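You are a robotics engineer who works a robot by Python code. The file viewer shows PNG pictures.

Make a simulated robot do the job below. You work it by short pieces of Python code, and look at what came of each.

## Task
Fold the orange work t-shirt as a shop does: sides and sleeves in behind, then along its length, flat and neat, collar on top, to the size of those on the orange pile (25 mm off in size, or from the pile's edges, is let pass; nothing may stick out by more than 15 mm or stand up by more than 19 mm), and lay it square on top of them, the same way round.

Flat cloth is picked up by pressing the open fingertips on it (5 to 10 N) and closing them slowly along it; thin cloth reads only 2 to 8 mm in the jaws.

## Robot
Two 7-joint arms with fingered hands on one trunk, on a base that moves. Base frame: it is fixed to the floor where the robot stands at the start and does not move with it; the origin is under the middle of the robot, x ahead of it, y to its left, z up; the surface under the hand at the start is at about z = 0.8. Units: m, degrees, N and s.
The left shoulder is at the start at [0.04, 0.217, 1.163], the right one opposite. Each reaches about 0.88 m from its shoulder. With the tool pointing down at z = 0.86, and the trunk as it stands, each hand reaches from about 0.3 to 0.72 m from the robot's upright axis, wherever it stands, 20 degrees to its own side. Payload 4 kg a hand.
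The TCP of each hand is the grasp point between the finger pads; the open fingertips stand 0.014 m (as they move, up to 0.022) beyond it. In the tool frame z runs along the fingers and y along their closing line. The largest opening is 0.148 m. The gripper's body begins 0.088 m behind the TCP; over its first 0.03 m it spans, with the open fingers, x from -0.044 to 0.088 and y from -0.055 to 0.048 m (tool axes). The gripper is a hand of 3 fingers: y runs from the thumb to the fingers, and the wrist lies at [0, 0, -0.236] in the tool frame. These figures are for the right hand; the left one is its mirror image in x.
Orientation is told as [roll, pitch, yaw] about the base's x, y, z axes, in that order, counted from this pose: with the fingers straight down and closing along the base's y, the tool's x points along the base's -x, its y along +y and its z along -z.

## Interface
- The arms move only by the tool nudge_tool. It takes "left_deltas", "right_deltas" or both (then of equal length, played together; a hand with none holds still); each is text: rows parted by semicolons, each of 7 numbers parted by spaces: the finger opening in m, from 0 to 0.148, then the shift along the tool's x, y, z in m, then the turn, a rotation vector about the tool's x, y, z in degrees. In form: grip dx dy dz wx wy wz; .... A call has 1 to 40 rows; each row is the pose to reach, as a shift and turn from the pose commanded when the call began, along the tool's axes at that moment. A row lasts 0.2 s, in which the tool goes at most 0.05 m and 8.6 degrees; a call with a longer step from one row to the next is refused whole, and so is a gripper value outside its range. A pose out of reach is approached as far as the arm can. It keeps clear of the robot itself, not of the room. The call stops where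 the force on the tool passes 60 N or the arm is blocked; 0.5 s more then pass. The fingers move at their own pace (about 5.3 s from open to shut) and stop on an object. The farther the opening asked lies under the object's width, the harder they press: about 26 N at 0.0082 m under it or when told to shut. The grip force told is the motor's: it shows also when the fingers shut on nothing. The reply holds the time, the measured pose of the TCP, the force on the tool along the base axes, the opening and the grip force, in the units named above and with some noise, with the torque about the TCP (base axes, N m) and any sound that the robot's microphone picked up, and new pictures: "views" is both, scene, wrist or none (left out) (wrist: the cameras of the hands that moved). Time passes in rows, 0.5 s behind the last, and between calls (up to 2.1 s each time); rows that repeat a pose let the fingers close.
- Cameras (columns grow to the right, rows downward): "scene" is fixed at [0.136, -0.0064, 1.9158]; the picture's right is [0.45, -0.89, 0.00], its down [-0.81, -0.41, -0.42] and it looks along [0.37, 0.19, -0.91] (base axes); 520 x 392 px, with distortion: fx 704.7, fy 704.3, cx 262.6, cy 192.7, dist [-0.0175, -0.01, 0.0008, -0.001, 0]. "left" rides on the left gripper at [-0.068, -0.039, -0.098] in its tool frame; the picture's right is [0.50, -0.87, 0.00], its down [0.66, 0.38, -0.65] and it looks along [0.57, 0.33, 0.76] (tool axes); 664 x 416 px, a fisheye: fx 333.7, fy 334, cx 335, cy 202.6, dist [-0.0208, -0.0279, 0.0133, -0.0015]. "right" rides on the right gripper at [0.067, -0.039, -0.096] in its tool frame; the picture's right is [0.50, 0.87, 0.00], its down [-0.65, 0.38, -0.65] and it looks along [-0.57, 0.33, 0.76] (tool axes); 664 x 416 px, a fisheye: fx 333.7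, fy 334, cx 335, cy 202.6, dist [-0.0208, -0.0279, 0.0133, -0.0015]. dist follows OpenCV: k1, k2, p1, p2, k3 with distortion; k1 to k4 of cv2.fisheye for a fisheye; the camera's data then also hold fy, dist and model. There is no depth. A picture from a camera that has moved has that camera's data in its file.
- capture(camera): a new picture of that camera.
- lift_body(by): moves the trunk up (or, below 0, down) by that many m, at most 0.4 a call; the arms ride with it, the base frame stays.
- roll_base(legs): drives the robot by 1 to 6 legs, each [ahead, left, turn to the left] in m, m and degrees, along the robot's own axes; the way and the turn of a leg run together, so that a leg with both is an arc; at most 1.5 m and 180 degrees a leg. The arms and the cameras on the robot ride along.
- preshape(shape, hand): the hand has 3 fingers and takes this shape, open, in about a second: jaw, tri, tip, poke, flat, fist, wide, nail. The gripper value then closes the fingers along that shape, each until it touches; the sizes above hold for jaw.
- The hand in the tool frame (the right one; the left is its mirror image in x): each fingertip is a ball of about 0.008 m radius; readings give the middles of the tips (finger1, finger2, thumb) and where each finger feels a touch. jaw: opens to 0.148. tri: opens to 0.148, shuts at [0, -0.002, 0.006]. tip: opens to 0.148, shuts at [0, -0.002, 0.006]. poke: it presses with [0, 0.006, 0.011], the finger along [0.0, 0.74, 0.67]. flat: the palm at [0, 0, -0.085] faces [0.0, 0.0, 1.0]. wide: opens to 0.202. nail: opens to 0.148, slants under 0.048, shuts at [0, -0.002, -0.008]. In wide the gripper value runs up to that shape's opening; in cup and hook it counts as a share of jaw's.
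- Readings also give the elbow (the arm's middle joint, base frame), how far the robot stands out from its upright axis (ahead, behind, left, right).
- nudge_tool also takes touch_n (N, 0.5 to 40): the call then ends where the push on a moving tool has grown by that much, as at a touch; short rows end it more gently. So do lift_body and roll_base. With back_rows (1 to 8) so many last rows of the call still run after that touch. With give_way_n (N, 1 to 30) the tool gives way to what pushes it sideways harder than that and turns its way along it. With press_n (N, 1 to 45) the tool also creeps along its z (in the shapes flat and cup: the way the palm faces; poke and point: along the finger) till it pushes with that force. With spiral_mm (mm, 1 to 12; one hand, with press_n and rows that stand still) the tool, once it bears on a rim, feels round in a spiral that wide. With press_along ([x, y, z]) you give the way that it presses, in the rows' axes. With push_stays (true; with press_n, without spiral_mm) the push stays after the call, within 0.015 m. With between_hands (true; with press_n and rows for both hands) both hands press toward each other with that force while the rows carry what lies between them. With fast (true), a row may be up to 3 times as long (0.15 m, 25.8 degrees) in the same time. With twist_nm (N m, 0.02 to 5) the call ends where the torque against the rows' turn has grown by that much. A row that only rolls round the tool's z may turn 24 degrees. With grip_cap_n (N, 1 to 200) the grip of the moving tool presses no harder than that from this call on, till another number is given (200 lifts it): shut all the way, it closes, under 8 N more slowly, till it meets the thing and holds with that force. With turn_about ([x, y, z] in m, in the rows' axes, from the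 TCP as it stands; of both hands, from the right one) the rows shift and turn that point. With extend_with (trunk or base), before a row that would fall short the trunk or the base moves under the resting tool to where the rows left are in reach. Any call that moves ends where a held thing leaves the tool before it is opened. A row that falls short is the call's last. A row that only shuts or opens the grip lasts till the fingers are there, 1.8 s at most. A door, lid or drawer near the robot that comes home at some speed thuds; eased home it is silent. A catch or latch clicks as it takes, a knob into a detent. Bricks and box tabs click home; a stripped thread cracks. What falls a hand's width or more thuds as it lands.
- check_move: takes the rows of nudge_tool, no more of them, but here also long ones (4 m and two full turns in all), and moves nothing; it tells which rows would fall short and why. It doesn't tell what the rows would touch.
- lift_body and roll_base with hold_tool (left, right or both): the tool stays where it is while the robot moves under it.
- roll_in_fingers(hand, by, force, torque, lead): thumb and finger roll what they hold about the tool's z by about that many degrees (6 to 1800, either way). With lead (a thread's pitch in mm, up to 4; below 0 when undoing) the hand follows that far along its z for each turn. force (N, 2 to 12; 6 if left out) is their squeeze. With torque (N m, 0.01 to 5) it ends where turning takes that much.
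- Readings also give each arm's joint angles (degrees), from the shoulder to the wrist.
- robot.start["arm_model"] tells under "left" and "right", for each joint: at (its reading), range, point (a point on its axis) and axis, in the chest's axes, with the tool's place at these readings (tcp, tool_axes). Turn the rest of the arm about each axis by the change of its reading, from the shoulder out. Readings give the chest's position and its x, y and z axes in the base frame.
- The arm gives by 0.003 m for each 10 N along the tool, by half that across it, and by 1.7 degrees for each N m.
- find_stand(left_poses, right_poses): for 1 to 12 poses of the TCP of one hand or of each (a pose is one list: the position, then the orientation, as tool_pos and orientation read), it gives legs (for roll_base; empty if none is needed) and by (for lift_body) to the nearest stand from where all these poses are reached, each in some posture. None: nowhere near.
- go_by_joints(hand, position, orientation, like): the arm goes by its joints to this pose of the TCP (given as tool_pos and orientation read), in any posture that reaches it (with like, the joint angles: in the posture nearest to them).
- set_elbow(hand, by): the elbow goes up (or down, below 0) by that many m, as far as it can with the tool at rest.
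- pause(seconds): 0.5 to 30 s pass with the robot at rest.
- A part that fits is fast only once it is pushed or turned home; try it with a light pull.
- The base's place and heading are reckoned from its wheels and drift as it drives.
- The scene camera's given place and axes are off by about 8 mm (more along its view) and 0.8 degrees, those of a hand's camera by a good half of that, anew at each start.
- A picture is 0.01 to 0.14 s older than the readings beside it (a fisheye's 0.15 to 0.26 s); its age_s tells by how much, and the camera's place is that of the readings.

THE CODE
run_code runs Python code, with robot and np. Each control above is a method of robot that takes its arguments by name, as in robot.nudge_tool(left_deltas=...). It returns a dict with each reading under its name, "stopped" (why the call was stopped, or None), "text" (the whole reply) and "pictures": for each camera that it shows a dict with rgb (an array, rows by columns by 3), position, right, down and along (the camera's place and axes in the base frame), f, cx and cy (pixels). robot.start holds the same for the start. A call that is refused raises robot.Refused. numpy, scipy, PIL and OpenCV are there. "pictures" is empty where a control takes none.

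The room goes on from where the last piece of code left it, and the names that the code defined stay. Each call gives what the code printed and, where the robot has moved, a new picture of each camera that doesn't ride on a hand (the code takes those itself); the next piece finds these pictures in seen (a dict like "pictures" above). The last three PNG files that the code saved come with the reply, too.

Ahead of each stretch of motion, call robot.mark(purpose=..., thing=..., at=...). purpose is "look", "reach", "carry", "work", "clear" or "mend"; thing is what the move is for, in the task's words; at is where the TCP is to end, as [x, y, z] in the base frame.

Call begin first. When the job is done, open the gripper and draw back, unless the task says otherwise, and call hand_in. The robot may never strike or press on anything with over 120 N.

Request:
begin()

```text
The code runs in /workdir/runs/start0.
time_s: 0.0
left_tool_pos: [0.344, 0.2947, 1.0461]
left_orientation: [-0.1, 0.1, 0.0]
left_ft_force: [0.0, 0.0, 0.0]
left_ft_torque: [0.0, 0.0, 0.0]
left_finger_gap: 0.1478
left_gripper_force: 0.0
left_shape: jaw
left_fingertips: [[-0.0715, 0.0409, 0.0063], [0.0713, 0.0409, 0.0053], [-0.0003, -0.0824, 0.0062]]
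left_joint angles: [94.2, 63.4, -67.7, 130.9, -123.7, 138.4, -71.9]
left_elbow: [0.227, 0.531, 1.189]
right_tool_pos: [0.4513, -0.0321, 1.062]
right_orientation: [0.2, 0.2, 0.0]
right_ft_force: [0.0, 0.0, 0.0]
right_ft_torque: [0.0, 0.0, 0.0]
right_finger_gap: 0.1478
right_gripper_force: 0.1
right_shape: jaw
right_fingertips: [[0.0704, 0.0413, 0.0053], [-0.071, 0.0412, 0.0056], [-0.0001, -0.0825, 0.006]]
right_joint angles: [104.2, 18.3, -83.9, 99.5, -116.2, 120.8, 131.6]
right_elbow: [0.384, -0.303, 1.254]
trunk travel left (down, up): [-0.334, 0.172]
robot x, y, heading: [-0.001, -0.0008, 0.0]
stands out: [0.53, 0.28, 0.6, 0.36]
chest position: [0.0049, 0.0015, 1.1625]
chest axes: [[1.0, 0.0, -0.0042], [0.0, 1.0, -0.0013], [0.0042, 0.0013, 1.0]]
at 0 s; pictures: scene
```

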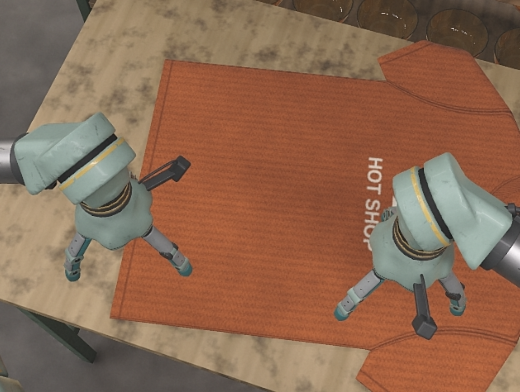

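```python
from PIL import Image
import cv2, json
print(robot.start.keys())
print(robot.start['text'] if 'text' in robot.start else '')
print(robot.start['arm_model'])
pics={}
for c in ['scene','left','right']:
    r=robot.capture(camera=c)
    p=r['pictures'][c]
    pics[c]=p
    print(c,{k:v for k,v in p.items() if k!='rgb'})
    Image.fromarray(p['rgb']).resize((p['rgb'].shape[1]*2,p['rgb'].shape[0]*2),Image.LANCZOS).save(f'{c}0.png')
```

```text
dict_keys(['stopped', 'text', 'time_s', 'left_tool_pos', 'left_orientation', 'left_ft_force', 'left_ft_torque', 'left_finger_gap', 'left_gripper_force', 'left_shape', 'left_fingertips', 'left_joint angles', 'left_elbow', 'right_tool_pos', 'right_orientation', 'right_ft_force', 'right_ft_torque', 'right_finger_gap', 'right_gripper_force', 'right_shape', 'right_fingertips', 'right_joint angles', 'right_elbow', 'trunk travel left (down, up)', 'robot x, y, heading', 'stands out', 'chest position', 'chest axes', 'pictures', 'arm_model'])
time_s: 0.0
left_tool_pos: [0.344, 0.2947, 1.0461]
left_orientation: [-0.1, 0.1, 0.0]
left_ft_force: [0.0, 0.0, 0.0]
left_ft_torque: [0.0, 0.0, 0.0]
left_finger_gap: 0.1478
left_gripper_force: 0.0
left_shape: jaw
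left_fingertips: [[-0.0715, 0.0409, 0.0063], [0.0713, 0.0409, 0.0053], [-0.0003, -0.0824, 0.0062]]
left_joint angles: [94.2, 63.4, -67.7, 130.9, -123.7, 138.4, -71.9]
left_elbow: [0.227, 0.531, 1.189]
right_tool_pos: [0.4513, -0.0321, 1.062]
right_orientation: [0.2, 0.2, 0.0]
right_ft_force: [0.0, 0.0, 0.0]
right_ft_torque: [0.0, 0.0, 0.0]
right_finger_gap: 0.1478
right_gripper_force: 0.1
right_shape: jaw
right_fingertips: [[0.0704, 0.0413, 0.0053], [-0.071, 0.0412, 0.0056], [-0.0001, -0.0825, 0.006]]
right_joint angles: [104.2, 18.3, -83.9, 99.5, -116.2, 120.8, 131.6]
right_elbow: [0.384, -0.303, 1.254]
trunk travel left (down, up): [-0.334, 0.172]
robot x, y, heading: [-0.001, -0.0008, 0.0]
stands out: [0.53, 0.28, 0.6, 0.36]
chest position: [0.0049, 0.0015, 1.1625]
chest axes: [[1.0, 0.0, -0.0042], [0.0, 1.0, -0.0013], [0.0042, 0.0013, 1.0]]
{'left': {'at': [94.22, 63.41, -67.65, 130.9, -123.72, 138.39, -71.9], 'range': [[-66.0, 170.0], [-23.0, 147.0], [-147.0, 147.0], [2.0, 144.0], [-164.0, 164.0], [-164.0, 164.0], [-172.0, 172.0]], 'point': [[0.0351, 0.1449, 0.0012], [0.0351, 0.2151, 0.0012], [0.084, 0.313, 0.0052], [0.222, 0.5292, 0.0277], [0.2753, 0.4614, 0.0649], [0.3336, 0.2917, 0.1237], [0.334, 0.2918, 0.0687]], 'axis': [[0.0, -1.0, -0.0013], [-0.0777, -0.0013, 0.997], [-0.4463, -0.8942, -0.0359], [0.4109, -0.169, -0.8959], [-0.3087, 0.8988, -0.3112], [0.266, 0.8221, 0.5034], [-0.007, -0.0016, 1.0]], 'slides': [False, False, False, False, False, False, False], 'tcp': [0.3352, 0.292, -0.112], 'tool_axes': [[-1.0, 0.0007, -0.007], [0.0006, 1.0, 0.0016], [0.007, 0.0016, -1.0]]}, 'right': {'at': [104.24, 18.3, -83.91, 99.5, -116.21, 120.85, 131.6], 'range': [[-66.0, 170.0], [-23.0, 147.0], [-147.0, 147.0], [2.0, 144.0], [-164.0, 164.0], [-164.0, 164.0], [-172.0, 172.0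]], 'point': [[0.0351, -0.1479, 0.0008], [0.0351, -0.2181, 0.0007], [0.1359, -0.2525, 0.0267], [0.3792, -0.3044, 0.0927], [0.4185, -0.2217, 0.1131], [0.4412, -0.0361, 0.1397], [0.4415, -0.0358, 0.0847]], 'axis': [[0.0, -1.0, -0.0013], [0.2501, 0.0012, -0.9682], [0.9193, -0.3142, 0.237], [-0.2809, -0.102, 0.9543], [0.1201, 0.9828, 0.1404], [-0.5722, 0.6502, -0.4998], [0.0055, 0.0055, -1.0]], 'slides': [False, False, False, False, False, False, False], 'tcp': [0.4425, -0.0348, -0.096], 'tool_axes': [[-1.0, -0.0001, -0.0055], [-0.0001, 1.0, 0.0055], [0.0055, 0.0055, -1.0]]}}
scene {'position': array([ 0.136 , -0.0064,  1.9158]), 'right': array([ 0.4549, -0.8906,  0.    ]), 'down': array([-0.8085, -0.413 , -0.4192]), 'along': array([ 0.3733,  0.1907, -0.9079]), 'f': 704.7, 'cx': 262.6, 'cy': 192.7, 'fy': 704.3, 'dist': array([-0.0175, -0.01  ,  0.0008, -0.001 ,  0.    ]), 'model': 'radial', 'age_s': 0.035}
left {'position': array([0.4127, 0.2565, 1.1433]), 'right': array([-0.5012, -0.8654,  0.0018]), 'down': array([-0.6545,  0.3804,  0.6534]), 'along': array([-0.5662,  0.3263, -0.757 ]), 'f': 333.7, 'cx': 335.0, 'cy': 202.6, 'fy': 334.0, 'dist': array([-0.0208, -0.0279,  0.0133, -0.0015]), 'model': 'fisheye', 'age_s': 0.177}
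right {'position': array([ 0.3849, -0.0711,  1.159 ]), 'right': array([-0.4994,  0.8664,  0.0028]), 'down': array([0.6567, 0.3764, 0.6535]), 'along': array([ 0.5651,  0.3282, -0.757 ]), 'f': 333.7, 'cx': 335.0, 'cy': 202.6, 'fy': 334.0, 'dist': array([-0.0208, -0.0279,  0.0133, -0.0015]), 'model': 'fisheye', 'age_s': 0.2}
at 0 s; pictures: scene0.png, left0.png, right0.png
```

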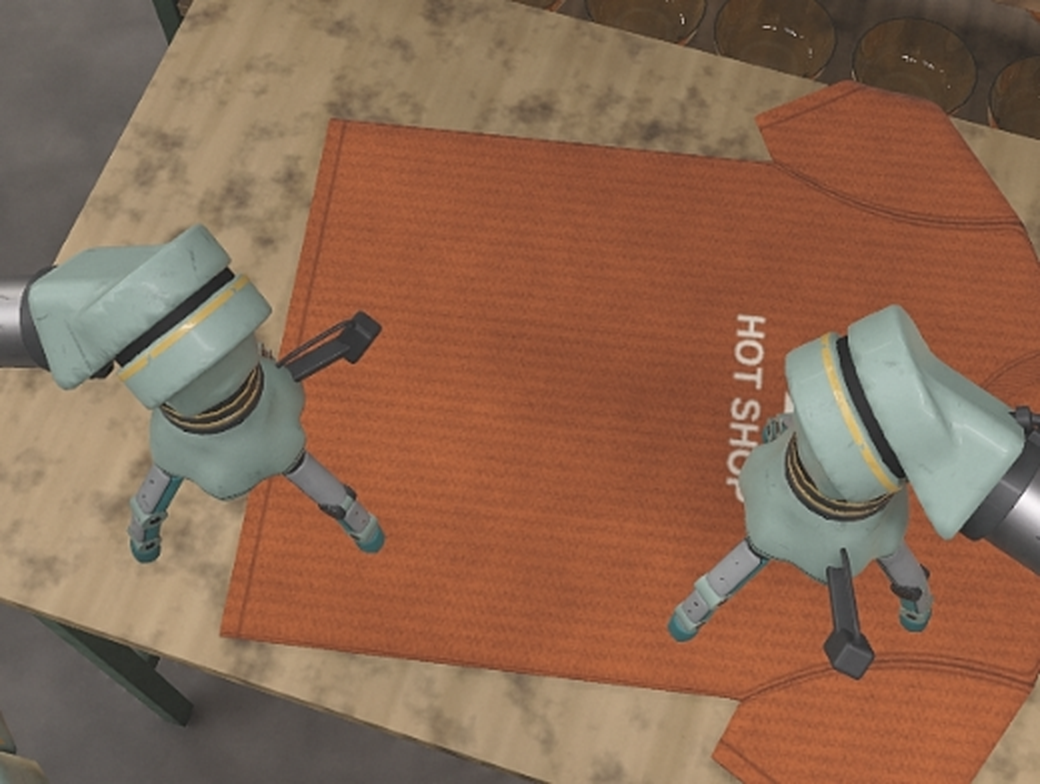

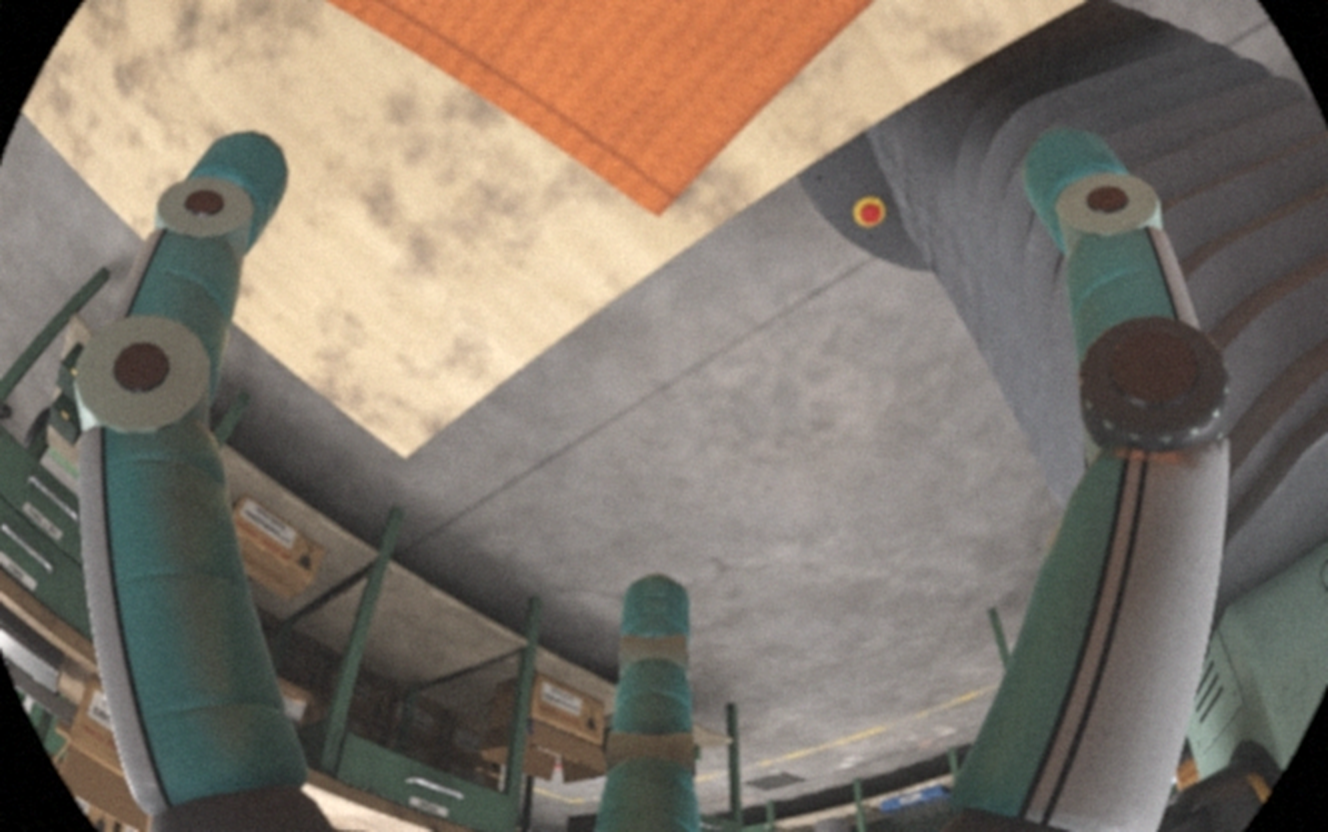

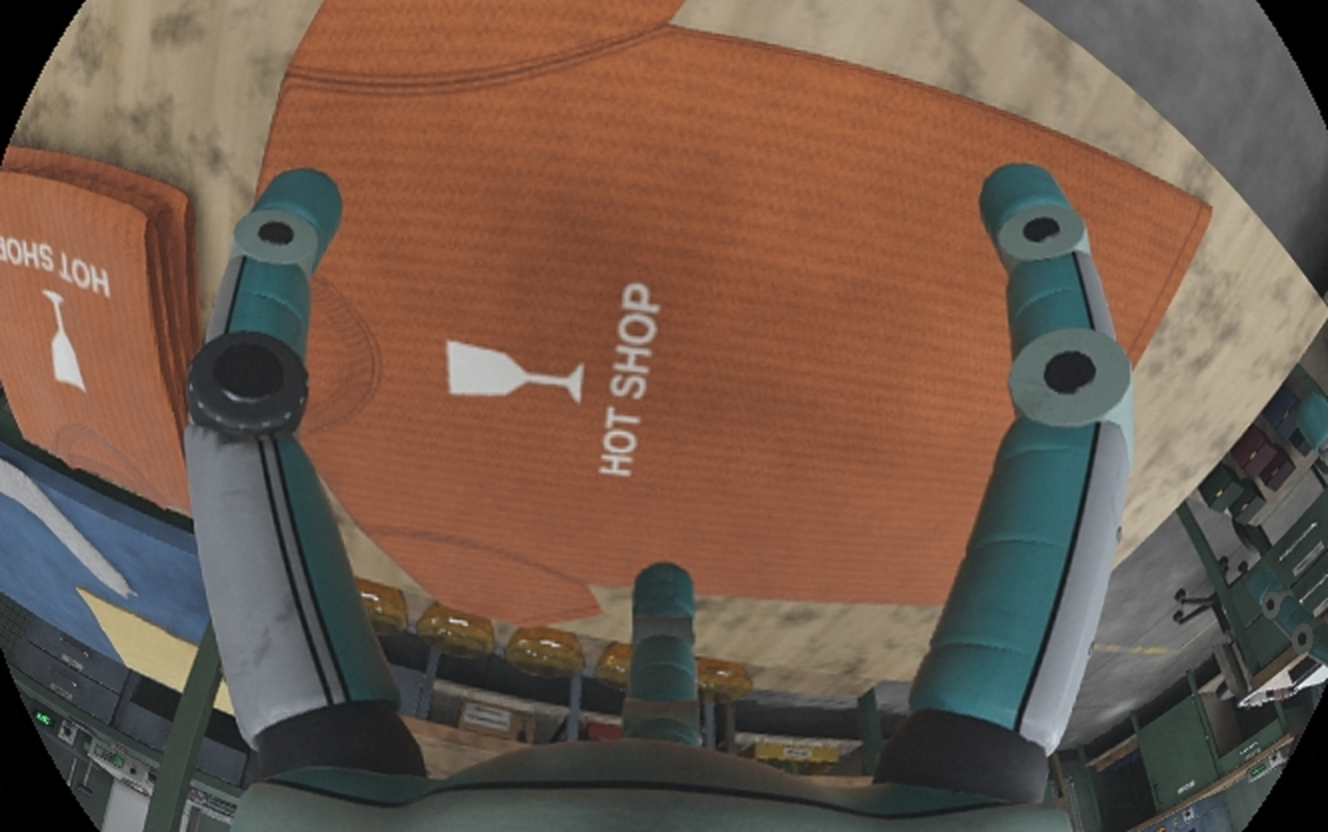

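```python
def proj(p,P):
    P=np.asarray(P,float); d=P-p['position']
    R=np.stack([p['right'],p['down'],p['along']])
    c=d@R.T
    k=p['dist']
    if p['model']=='fisheye':
        r=np.hypot(c[...,0],c[...,1]); th=np.arctan2(r,c[...,2])
        thd=th*(1+k[0]*th**2+k[1]*th**4+k[2]*th**6+k[3]*th**8)
        s=thd/np.maximum(r,1e-9)
        u=p['f']*c[...,0]*s+p['cx']; v=p['fy']*c[...,1]*s+p['cy']
        bad=th>1.3
    else:
        x=c[...,0]/c[...,2]; y=c[...,1]/c[...,2]; r2=x*x+y*y
        rad=1+k[0]*r2+k[1]*r2**2+k[4]*r2**3
        xd=x*rad+2*k[2]*x*y+k[3]*(r2+2*x*x); yd=y*rad+k[2]*(r2+2*y*y)+2*k[3]*x*y
        u=p['f']*xd+p['cx']; v=p['fy']*yd+p['cy']; bad=(c[...,2]<=0)|(r2>1)
    u=np.where(bad,-1e3,u); v=np.where(bad,-1e3,v)
    return np.stack([u,v],-1)
def ray(p,uv):
    K=np.array([[p['f'],0,p['cx']],[0,p['fy'],p['cy']],[0,0,1.]])
    pts=np.asarray(uv,float).reshape(-1,1,2)
    if p['model']=='fisheye':
        x=(pts[:,0,0]-p['cx'])/p['f']; y=(pts[:,0,1]-p['cy'])/p['fy']; thd=np.hypot(x,y); th=thd.copy(); k=p['dist']
        for i in range(30): th=thd/(1+k[0]*th**2+k[1]*th**4+k[2]*th**6+k[3]*th**8)
        s=np.sin(th)/np.maximum(thd,1e-9); c=np.stack([x*s,y*s,np.cos(th)],-1)
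    else:
        n=cv2.undistortPoints(pts,K,np.asarray(p['dist']))[:,0]
        c=np.c_[n,np.ones(len(n))]
    R=np.stack([p['right'],p['down'],p['along']])
    d=c@R
    return d/np.linalg.norm(d,axis=1,keepdims=True)
def bp(p,uv,z=0.8):
    d=ray(p,uv); t=(z-p['position'][2])/d[:,2]
    return p['position']+d*t[:,None]
def tri(obs):
    A=np.zeros((3,3)); b=np.zeros(3)
    for p,uv in obs:
        d=ray(p,uv)[0]; M=np.eye(3)-np.outer(d,d); A+=M; b+=M@p['position']
    X=np.linalg.solve(A,b)
    return X,[ (proj(p,X)-np.array(uv)).round(1) for p,uv in obs]
def top(p,z=0.8,xr=(0.0,1.15),yr=(-0.8,0.7),res=0.00125,grid=0.1,name=None,pts=None):
    xs=np.arange(xr[1],xr[0],-res); ys=np.arange(yr[1],yr[0],-res)
    X,Y=np.meshgrid(xs,ys,indexing='ij')
    uv=proj(p,np.stack([X,Y,np.full_like(X,z)],-1)).astype(np.float32)
    im=cv2.remap(p['rgb'],uv[...,0],uv[...,1],cv2.INTER_CUBIC)
    if grid:
        ov=im.copy()
        for x in np.arange(np.ceil(xr[0]/grid)*grid,xr[1],grid):
            r=int(round((xr[1]-x)/res)); cv2.line(ov,(0,r),(im.shape[1],r),(0,255,255),1)
        for y in np.arange(np.ceil(yr[0]/grid)*grid,yr[1],grid):
            c=int(round((yr[1]-y)/res)); cv2.line(ov,(c,0),(c,im.shape[0]),(0,255,255),1)
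        im=cv2.addWeighted(ov,0.35,im,0.65,0)
        for x in np.arange(np.ceil(xr[0]/grid)*grid,xr[1],grid):
            r=int(round((xr[1]-x)/res)); cv2.putText(im,f'{x:.2f}',(2,r-2),0,0.4,(255,255,255),1)
        for y in np.arange(np.ceil(yr[0]/grid)*grid,yr[1],grid):
            c=int(round((yr[1]-y)/res)); cv2.putText(im,f'{y:.2f}',(c+2,12),0,0.4,(255,255,255),1)
    if pts is not None:
        for q in pts:
            cv2.circle(im,(int(round((yr[1]-q[1])/res)),int(round((xr[1]-q[0])/res))),3,(0,255,0),1)
    if name: Image.fromarray(im).save(name)
    return im
for c in pics: top(pics[c],name=f'top_{c}.png')
S,L,Rr=pics['scene'],pics['left'],pics['right']
print(tri([(S,(110.3,317.5)),(L,(330,107.5))]))
print(tri([(S,(110.3,317.5)),(Rr,(606,103.5))]))
print(tri([(L,(330,107.5)),(Rr,(606,103.5))]))
print(tri([(S,(369.5,349)),(Rr,(335,12))]))
```

```text
(array([0.28416149, 0.33894487, 0.81239966]), [array([1.6, 0.7]), array([-2. ,  1.7])])
(array([0.28388263, 0.34628352, 0.79397566]), [array([-0.1,  1.7]), array([-0.3,  1.7])])
(array([0.28161692, 0.33883186, 0.79953763]), [array([-0.5, -1.3]), array([ 0.8, -0.4])])
(array([ 0.42549013, -0.04654064,  0.81302531]), [array([0. , 0.1]), array([0. , 0.1])])
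at 0 s; pictures: top_scene.png, top_left.png, top_right.png
```

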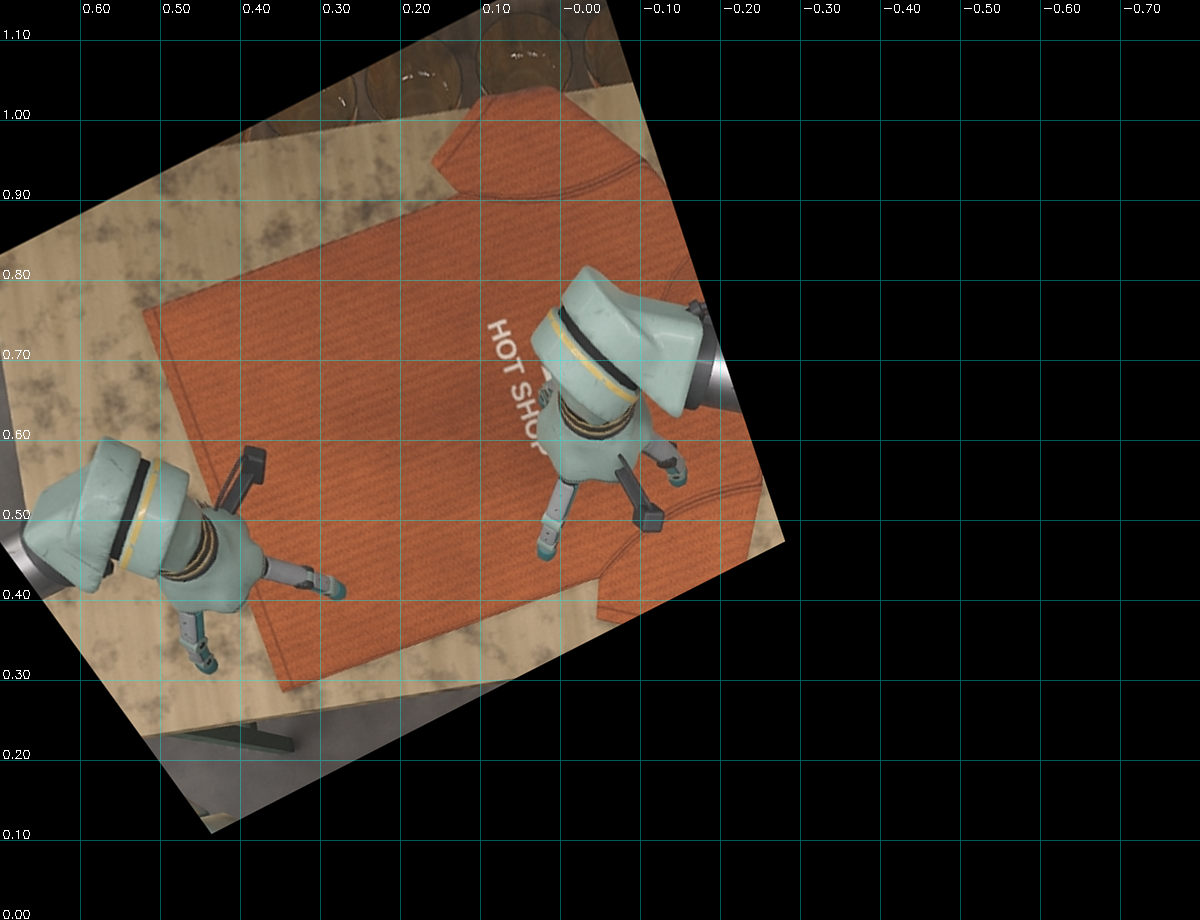

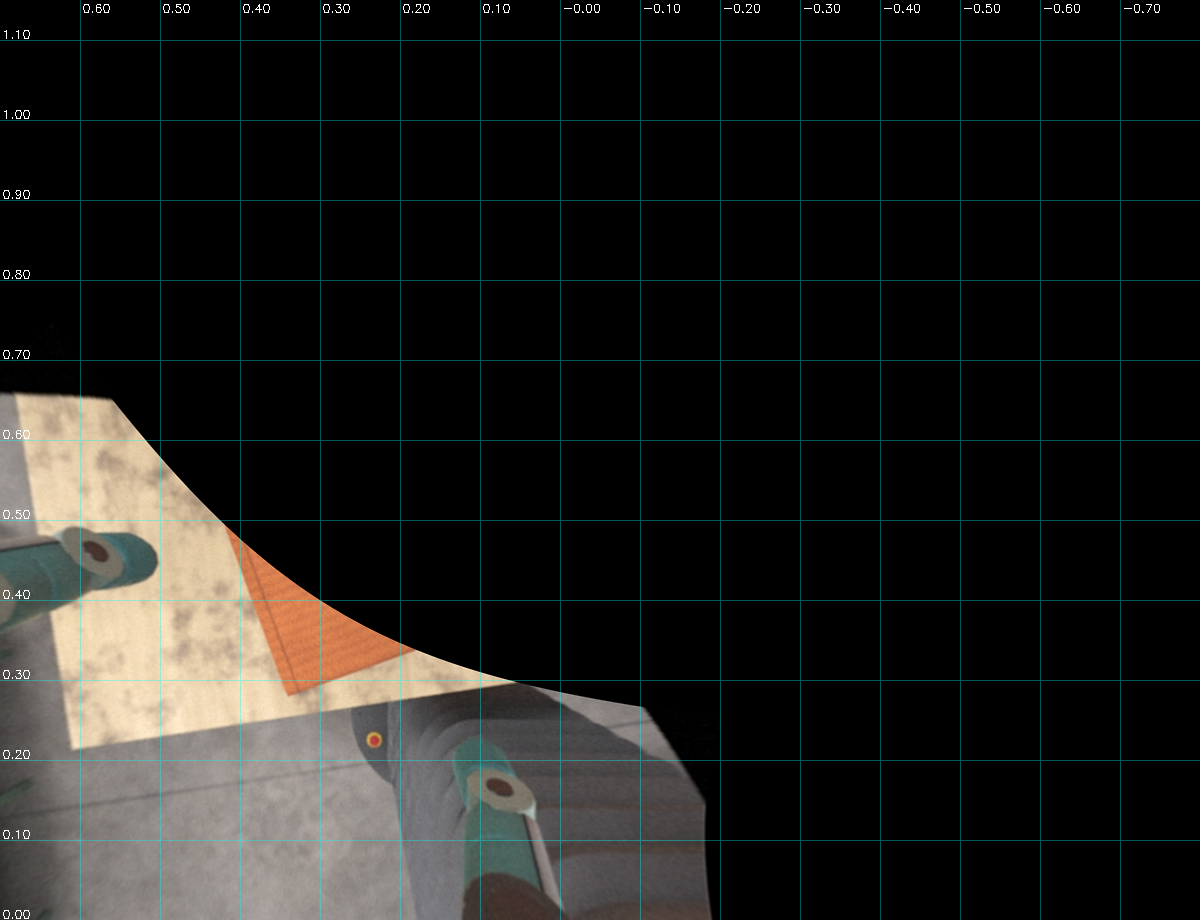

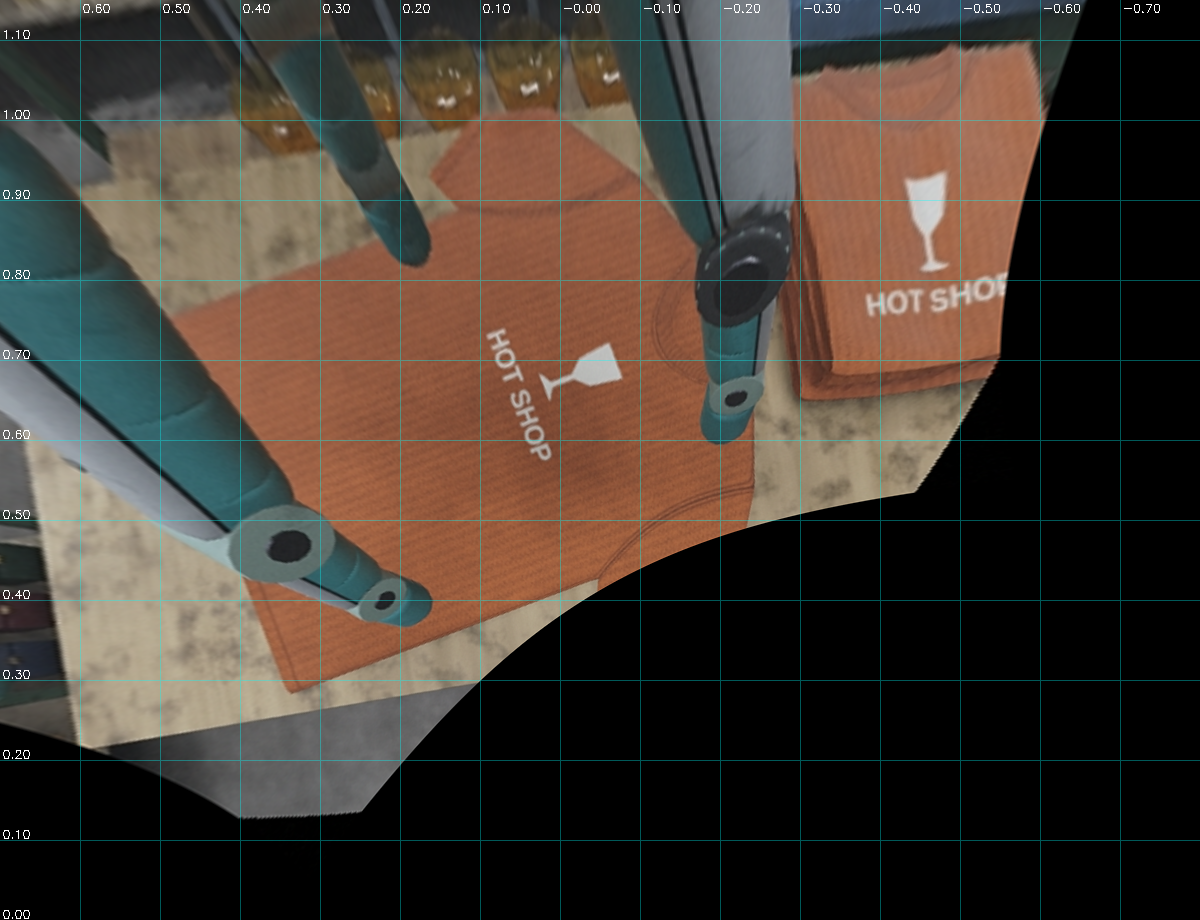

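```python
def crop(p,box,s=4,name='crop.png',enh=False):
    im=Image.fromarray(p['rgb']).crop(box); im=im.resize((im.size[0]*s,im.size[1]*s),Image.BICUBIC)
    if enh:
        a=np.asarray(im).astype(float); lo,hi=np.percentile(a,[1,99.5]); im=Image.fromarray(np.clip((a-lo)/(hi-lo)*255,0,255).astype(np.uint8))
    im.save(name)
def avg(c,n=6):
    ps=[robot.capture(camera=c)['pictures'][c] for i in range(n)]
    p=dict(ps[-1]); p['rgb']=np.mean([q['rgb'].astype(float) for q in ps],0).round().astype(np.uint8); return p
S0,L0,R0=avg('scene'),avg('left'),avg('right')
crop(L0,(380,0,664,416),3,'a.png',True)
crop(R0,(0,40,230,340),4,'b.png')
# skirt silhouette: closest approach of rays to the robot's axis
for uv in [(433,63),(445,90),(465,135),(490,175),(510,210),(530,250)]:
    d=ray(L0,uv)[0]; o=L0['position']; t=-(o[:2]@d[:2])/(d[:2]@d[:2]); P=o+t*d
    print(uv,P.round(3),np.hypot(*P[:2]).round(3))
top(S0,xr=(0.2,1.1),yr=(-0.35,0.7),res=0.001,name='c.png');
```

```text
(433, 63) [-0.036  0.119  0.028] 0.124
(445, 90) [-0.036  0.147  0.26 ] 0.151
(465, 135) [-0.032  0.173  0.512] 0.176
(490, 175) [-0.033  0.171  0.666] 0.174
(510, 210) [-0.033  0.17   0.766] 0.173
(530, 250) [-0.033  0.17   0.858] 0.173
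at 0 s; pictures: a.png, b.png, c.png
```

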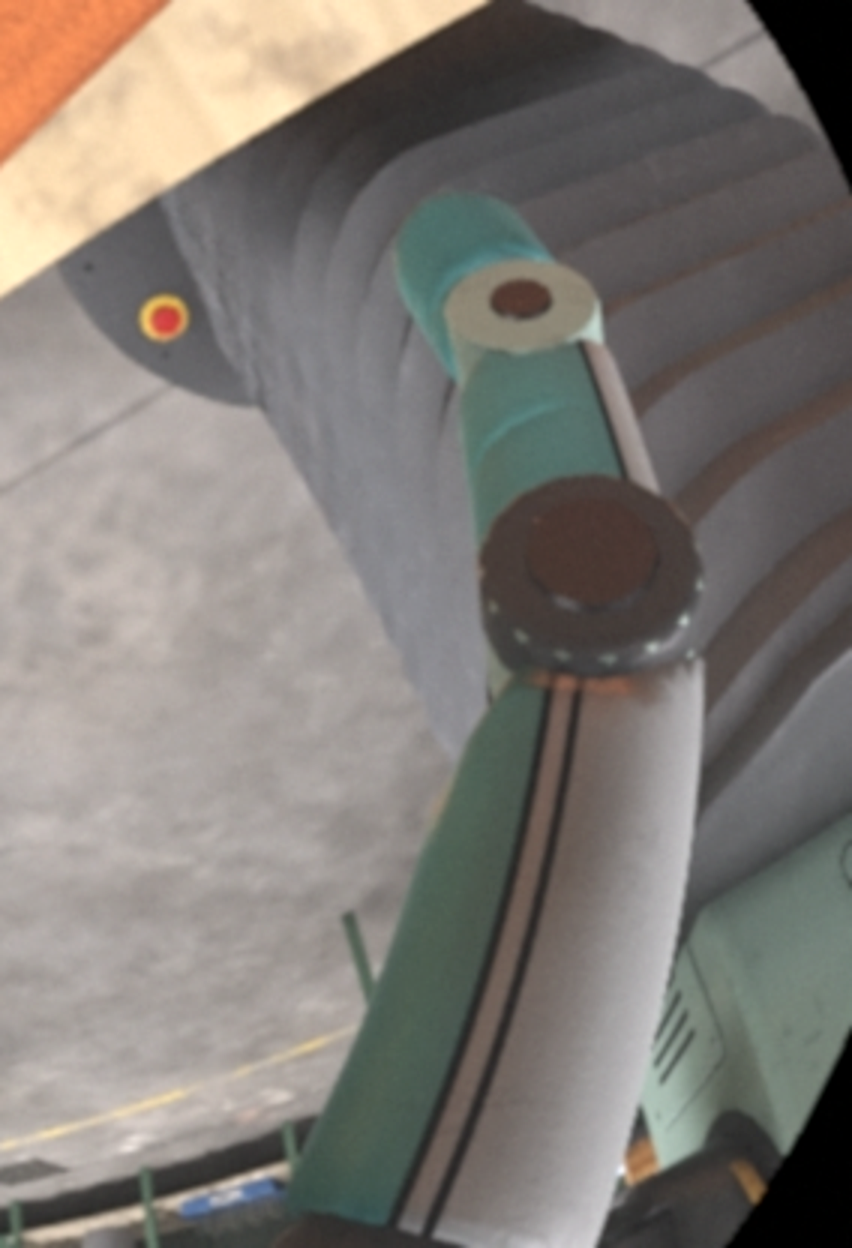

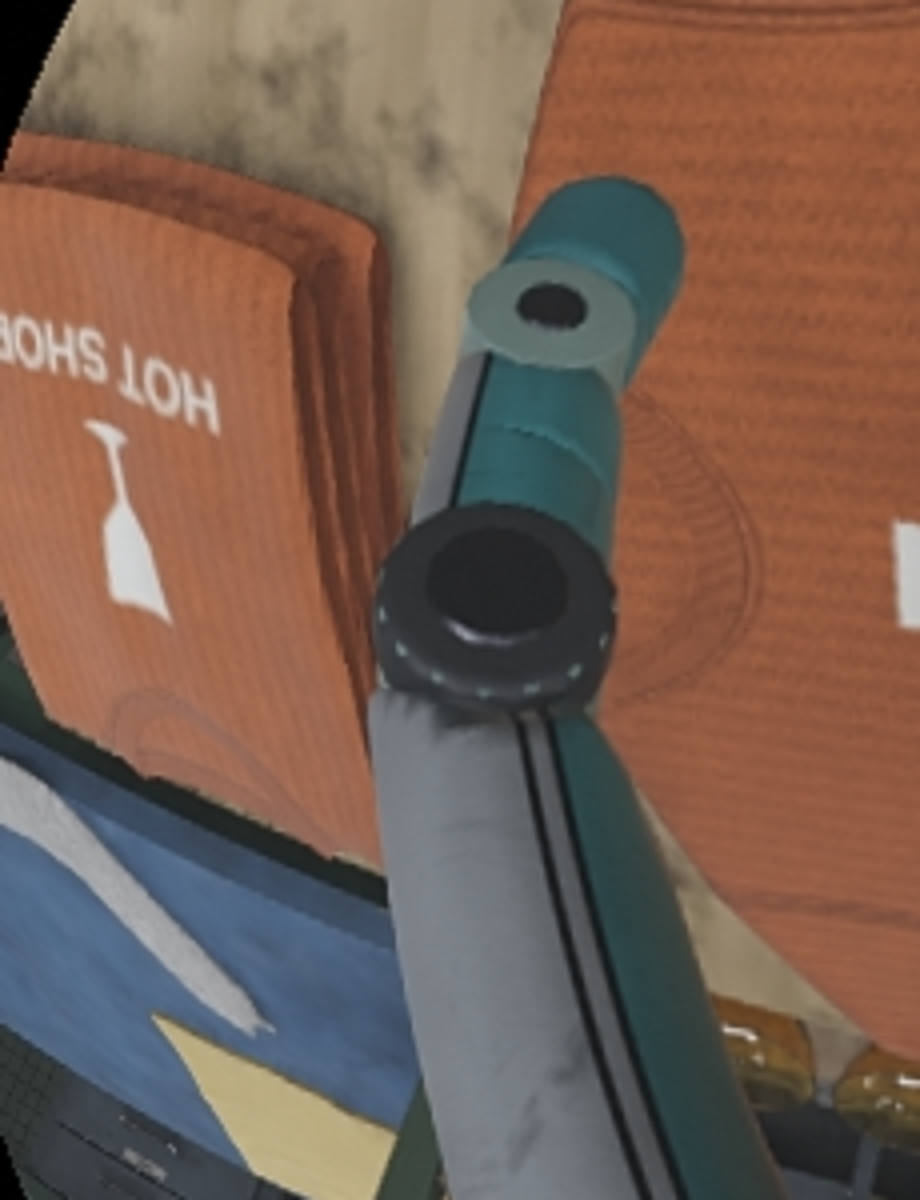

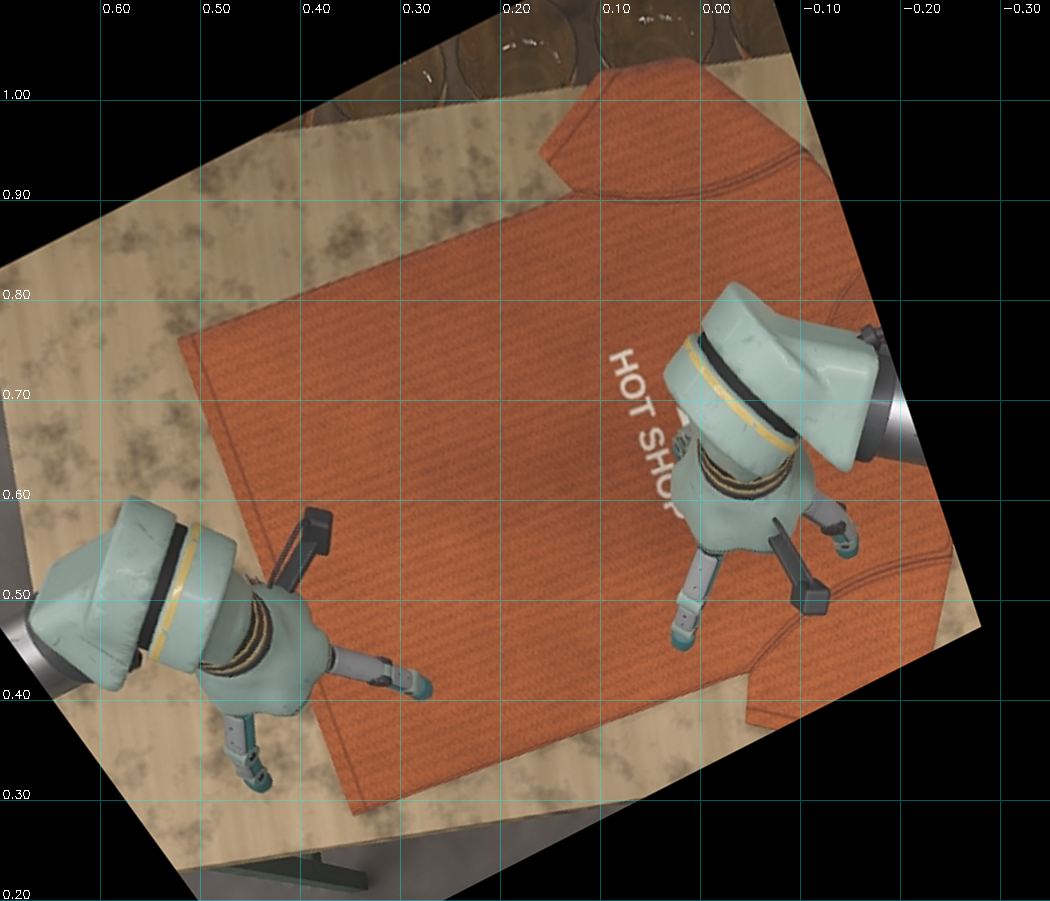

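```python
from scipy.spatial.transform import Rotation as Ro, Slerp
from scipy.optimize import least_squares
R00=np.diag([-1.,1,-1])
def ori(r=0,p=0,y=0): return Ro.from_euler('xyz',[r,p,y],degrees=True).as_matrix()@R00
def rpy(R): return Ro.from_matrix(R@R00.T).as_euler('xyz',degrees=True)
def Rax(az,ang):
    "rotation by ang about the horizontal axis of azimuth az"
    return Ro.from_rotvec(np.radians(ang)*np.array([np.cos(np.radians(az)),np.sin(np.radians(az)),0])).as_matrix()
def tilt(yaw,az=0,t=0):
    "tool with yaw, its fingers swung by t toward azimuth az"
    return Rax(az-90,t)@ori(0,0,yaw)
AM=robot.start['arm_model']
def fk(h,q,full=False):
    m=AM[h]; Rm=np.eye(3); t=np.zeros(3); pts=[]
    for i in range(7):
        a=np.array(m['axis'][i]); a=a/np.linalg.norm(a); p=np.array(m['point'][i])
        pts.append(Rm@p+t)
        Ri=Ro.from_rotvec(a*np.radians(q[i]-m['at'][i])).as_matrix()
        t=t+Rm@(p-Ri@p); Rm=Rm@Ri
    P=Rm@np.array(m['tcp'])+t; Rt=Rm@np.array(m['tool_axes']).T
    return (P,Rt,np.array(pts)) if full else (P,Rt)
def ik(h,P,R,base=(0,0,0),cz=1.1625,q0=None,margin=3):
    Rb=Ro.from_euler('z',base[2],degrees=True).as_matrix(); c=np.array([base[0],base[1],cz])+Rb@np.array([0.005,0.0015,0])
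    Pl=Rb.T@(np.array(P)-c); Rl=Rb.T@R
    rg=np.array(AM[h]['range']); q0=np.array(AM[h]['at'] if q0 is None else q0,float)
    q0=np.clip(q0,rg[:,0]+margin+.01,rg[:,1]-margin-.01)
    def f(q):
        p,r=fk(h,q); return np.r_[(p-Pl)*100,Ro.from_matrix(r@Rl.T).as_rotvec()*30,(q-q0)*2e-4]
    s=least_squares(f,q0,bounds=(rg[:,0]+margin,rg[:,1]-margin))
    e=f(s.x); return s.x.round(0),round(np.linalg.norm(e[:3])*10,1),round(np.degrees(np.linalg.norm(e[3:6])/30),1)
ST=robot.start
CMD={h:[np.array(ST[h+'_tool_pos']),ori(*ST[h+'_orientation']),0.148] for h in ('left','right')}
def sync(r,hs=('left','right')):
    for h in hs: CMD[h][0]=np.array(r[h+'_tool_pos']); CMD[h][1]=ori(*r[h+'_orientation'])
def rows_of(h,poses):
    P0,R0_,g=CMD[h]; out=[]
    for P,R,g in poses:
        d=R0_.T@(np.array(P)-P0); w=Ro.from_matrix(R0_.T@R).as_rotvec(degrees=True)
        out.append(' '.join(f'{v:.4f}' for v in [g,*d])+' '+' '.join(f'{v:.2f}' for v in w))
    return '; '.join(out)
def show(r,hs=('left','right')):
    print('t',r.get('time_s'),'stopped',r['stopped'])
    for h in hs:
        print(h,r[h+'_tool_pos'],r[h+'_orientation'],'F',r[h+'_ft_force'],'gap',r[h+'_finger_gap'],'gf',r[h+'_gripper_force'],'q',r[h+'_joint angles'])
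        print('   tips',r[h+'_fingertips'],'elbow',r[h+'_elbow'])
    print('base',r['robot x, y, heading'],'chest',r['chest position'])
    known=set(ST.keys())
    for k in r:
        if k not in known: print('  ',k,r[k])
def play(left=None,right=None,check=False,quiet=False,**kw):
    global LAST
    a={}
    if left is not None: a['left_deltas']=rows_of('left',left)
    if right is not None: a['right_deltas']=rows_of('right',right)
    if check:
        r=robot.check_move(**a); print(r['text']); return r
    r=robot.nudge_tool(**a,**kw); LAST=r
    for h,ps in (('left',left),('right',right)):
        if ps is not None:
            CMD[h]=[np.array(ps[-1][0],float),ps[-1][1],ps[-1][2]]
            if r['stopped'] or 'press_n' in kw or np.linalg.norm(CMD[h][0]-r[h+'_tool_pos'])>0.004: sync(r,[h])
    if not quiet: show(r)
    return r
def ease(n): 
    s=np.arange(1,n+1)/n; return 0.5*s+0.5*(1-np.cos(np.pi*s))/2
def line(h,P,R=None,g=None,n=8,frm=None):
    P0,R0_,g0=frm or CMD[h]; R=R0_ if R is None else R; g=g0 if g is None else g
    sl=Slerp([0,1],Ro.from_matrix([R0_,R]))
    return [(P0+(np.array(P)-P0)*s,sl(min(s,1)).as_matrix(),g) for s in ease(n)]
# shirt corners in the scene picture
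for nm,uv in dict(hemN=(110.3,317.5),hemF=(165.3,59.8),pitN=(369.5,349),pitF=(386,80.5),cuffF=(377.5,58.5),cuffN=(356,377.5),shN=(517,341),shF=(511,112)).items():
    print(nm,bp(S0,uv,0.802)[0].round(3))
for h,P in (('left',(0.41,0.366,0.82)),('right',(0.62,-0.21,0.82))):
    print(h,ik(h,P,ori(0,0,-70)))
for x in (0.62,0.66,0.68,0.70,0.72):
    print(x,ik('right',(x,-0.22,0.82),ori(0,0,-90),cz=1.08))
```

```text
hemN [0.285 0.345 0.802]
hemF [0.759 0.52  0.802]
pitN [ 0.428 -0.047  0.802]
pitF [0.907 0.127 0.802]
cuffF [0.946 0.16  0.802]
cuffN [ 0.378 -0.046  0.802]
shN [ 0.547 -0.252  0.802]
shF [ 0.949 -0.106  0.802]
left (array([  71.,   67.,  -87.,  113., -131.,   95., -143.]), np.float64(0.0), np.float64(0.0))
right (array([  77.,   25.,  -85.,   59., -131.,  101.,  163.]), np.float64(0.0), np.float64(0.0))
0.62 (array([  76.,   25.,  -65.,   63., -154.,  126.,  169.]), np.float64(0.0), np.float64(0.0))
0.66 (array([  86.,   19.,  -85.,   43., -131.,  110.,  169.]), np.float64(0.0), np.float64(0.0))
0.68 (array([  87.,   12.,  -88.,   26., -126.,  107.,  160.]), np.float64(0.0), np.float64(0.0))
0.7 (array([  88.,    5.,  -96.,   11., -117.,  104.,  153.]), np.float64(9.0), np.float64(1.3))
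0.72 (array([  88.,    5.,  -93.,   11., -120.,  102.,  154.]), np.float64(21.4), np.float64(3.2))
at 0 s; pictures: none, as the robot has not moved
```

```python
a=top(R0,z=0.86,xr=(0.55,1.05),yr=(-0.6,-0.15),res=0.0006,grid=0.05)
b=top(R0,z=0.802,xr=(0.45,0.95),yr=(-0.3,0.15),res=0.0006,grid=0.05)
Image.fromarray(np.hstack([b,a])).save('a.png')
for yaw in (-70,110):
  for h,P in (('left',(0.41,0.366,0.82)),('right',(0.62,-0.21,0.82))):
    print(yaw,h,ik(h,P,ori(0,0,yaw)))
  for h,P in (('left',(0.30,0.33,1.35)),('right',(0.30,-0.31,1.35))):
    print(yaw,h,'high',ik(h,P,ori(0,0,yaw-20),cz=1.33),ik(h,P,tilt(yaw-20,0,45),cz=1.33))
  for h,P in (('left',(0.30,0.33,1.0)),('right',(0.30,-0.31,1.0))):
    print(yaw,h,'low',ik(h,P,ori(0,0,yaw-20),cz=1.16))
```

```text
-70 left (array([  71.,   67.,  -87.,  113., -131.,   95., -143.]), np.float64(0.0), np.float64(0.0))
-70 right (array([  77.,   25.,  -85.,   59., -131.,  101.,  163.]), np.float64(0.0), np.float64(0.0))
-70 left high (array([ 166.,   60., -132.,  122.,  -90.,  120., -169.]), np.float64(8.1), np.float64(1.2)) (array([ 106.,   79.,  -39.,  141., -123.,  138., -169.]), np.float64(30.3), np.float64(4.3))
-70 right high (array([ 129.,   64.,  -84.,  117., -123.,  161.,  169.]), np.float64(23.0), np.float64(3.0)) (array([  80.,   71.,   -8.,  141., -144.,  161.,  169.]), np.float64(46.5), np.float64(5.9))
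-70 left low (array([  94.,   76.,  -77.,  139., -120.,  125., -159.]), np.float64(0.0), np.float64(0.0))
-70 right low (array([  53.,   67.,  -27.,  136., -149.,  161.,  169.]), np.float64(29.7), np.float64(4.5))
110 left (array([  42.,   62.,  -48.,  113., -149.,  118.,   22.]), np.float64(0.0), np.float64(0.0))
110 right (array([  85.,   24., -102.,   59., -113.,   90.,  -11.]), np.float64(0.0), np.float64(0.0))
110 left high (array([ 126.,   66.,  -80.,  120., -123.,  161.,   -6.]), np.float64(0.0), np.float64(0.0)) (array([  91.,   72.,  -19.,  141., -141.,  161.,   -4.]), np.float64(30.3), np.float64(4.3))
110 right high (array([ 139.,   63.,  -96.,  121., -106.,  142.,    9.]), np.float64(0.0), np.float64(0.0)) (array([ 100.,   68.,  -28.,  141., -140.,  161.,    1.]), np.float64(35.9), np.float64(5.1))
110 left low (array([  72.,   73.,  -50.,  139., -129.,  139.,   13.]), np.float64(0.0), np.float64(0.0))
110 right low (array([ 110.,   73.,  -95.,  140., -114.,  116.,   30.]), np.float64(0.0), np.float64(0.0))
at 0 s; pictures: a.png
```

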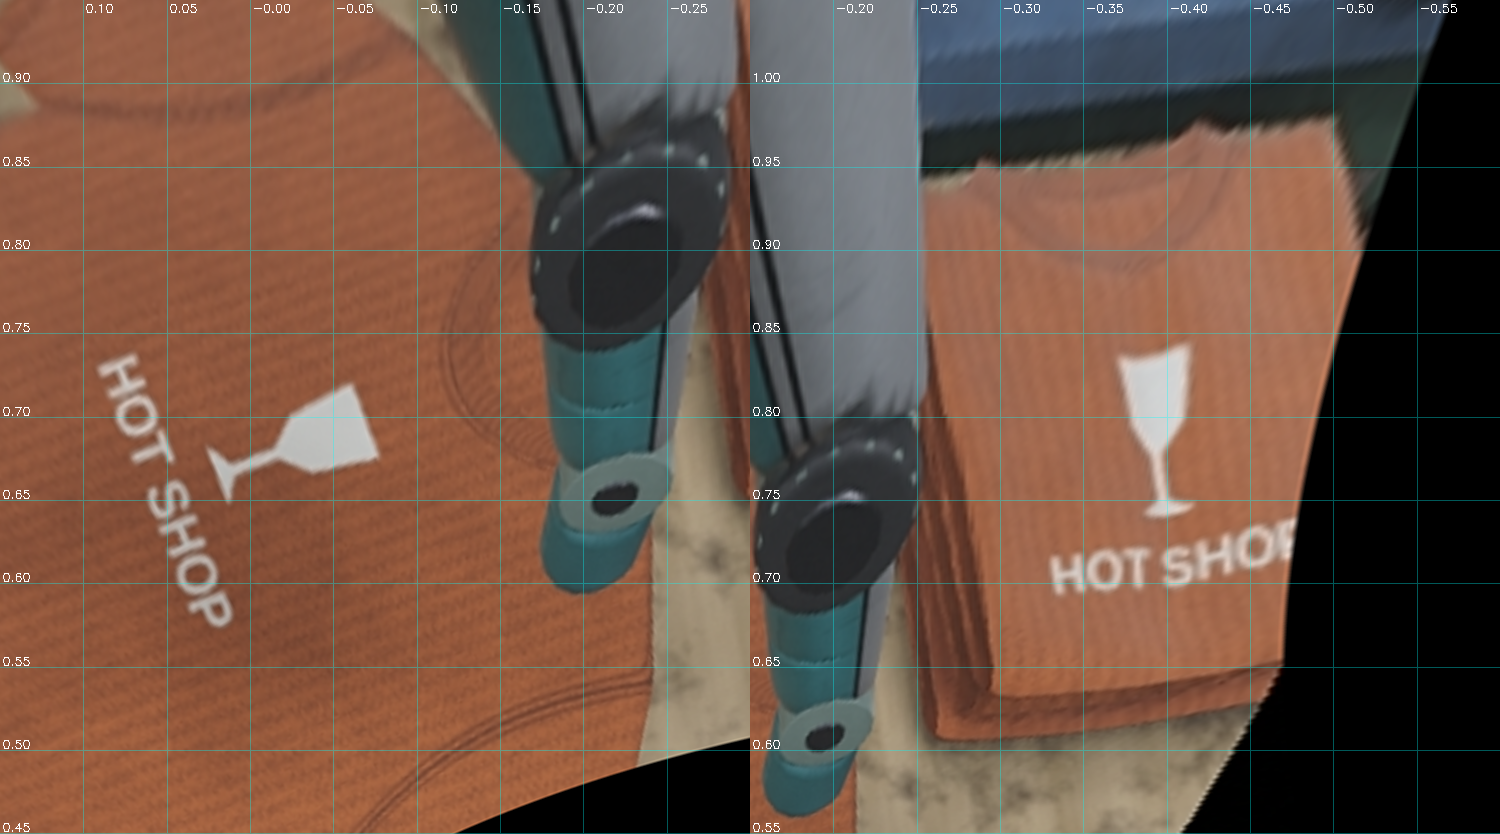

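```python
def camat(h,P,R):
    p0={'left':L0,'right':R0}[h]; P0=np.array(ST[h+'_tool_pos']); Rs=ori(*ST[h+'_orientation'])
    M=R@Rs.T; p=dict(p0); p['position']=np.array(P)+M@(p0['position']-P0)
    for k in ('right','down','along'): p[k]=M@p0[k]
    return p
PC=np.array([(0.632,-0.295,.86),(0.94,-0.25,.86),(0.98,-0.50,.86),(0.67,-0.545,.86)])
for P,y in [((0.55,-0.15,1.06),0),((0.6,-0.22,1.08),0),((0.6,-0.22,1.1),-15),((0.6,-0.22,1.1),-30),((0.58,-0.22,1.1),-70)]:
    print(P,y,proj(camat('right',P,ori(0,0,y)),PC).round(0).tolist())
crop(S0,(0,280,130,392),8,'a.png',True)
print('leg foot',bp(S0,[(93,361),(96,350)],0.0).round(3))
for uv in [(530,10),(555,20),(580,28),(610,38),(640,45)]:
    d=ray(L0,uv)[0]; o=L0['position']; t=-(o[:2]@d[:2])/(d[:2]@d[:2]); P=o+t*d
    print(uv,P.round(3),np.hypot(*P[:2]).round(3))
```

```text
(0.55, -0.15, 1.06) 0 [[166.0, 63.0], [156.0, 254.0], [41.0, 210.0], [17.0, 38.0]]
(0.6, -0.22, 1.08) 0 [[251.0, 39.0], [206.0, 244.0], [72.0, 199.0], [63.0, 7.0]]
(0.6, -0.22, 1.1) -15 [[258.0, 54.0], [262.0, 253.0], [126.0, 237.0], [76.0, 66.0]]
(0.6, -0.22, 1.1) -30 [[265.0, 72.0], [317.0, 262.0], [183.0, 271.0], [96.0, 122.0]]
(0.58, -0.22, 1.1) -70 [[314.0, 117.0], [467.0, 241.0], [358.0, 309.0], [212.0, 234.0]]
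leg foot [[0.27  0.576 0.   ]
 [0.299 0.585 0.   ]]
(530, 10) [ 0.163 -0.111  0.439] 0.197
(555, 20) [ 0.163 -0.111  0.546] 0.197
(580, 28) [ 0.169 -0.112  0.635] 0.203
(610, 38) [ 0.179 -0.113  0.725] 0.211
(640, 45) [ 0.195 -0.114  0.801] 0.226
at 0 s; pictures: a.png
```

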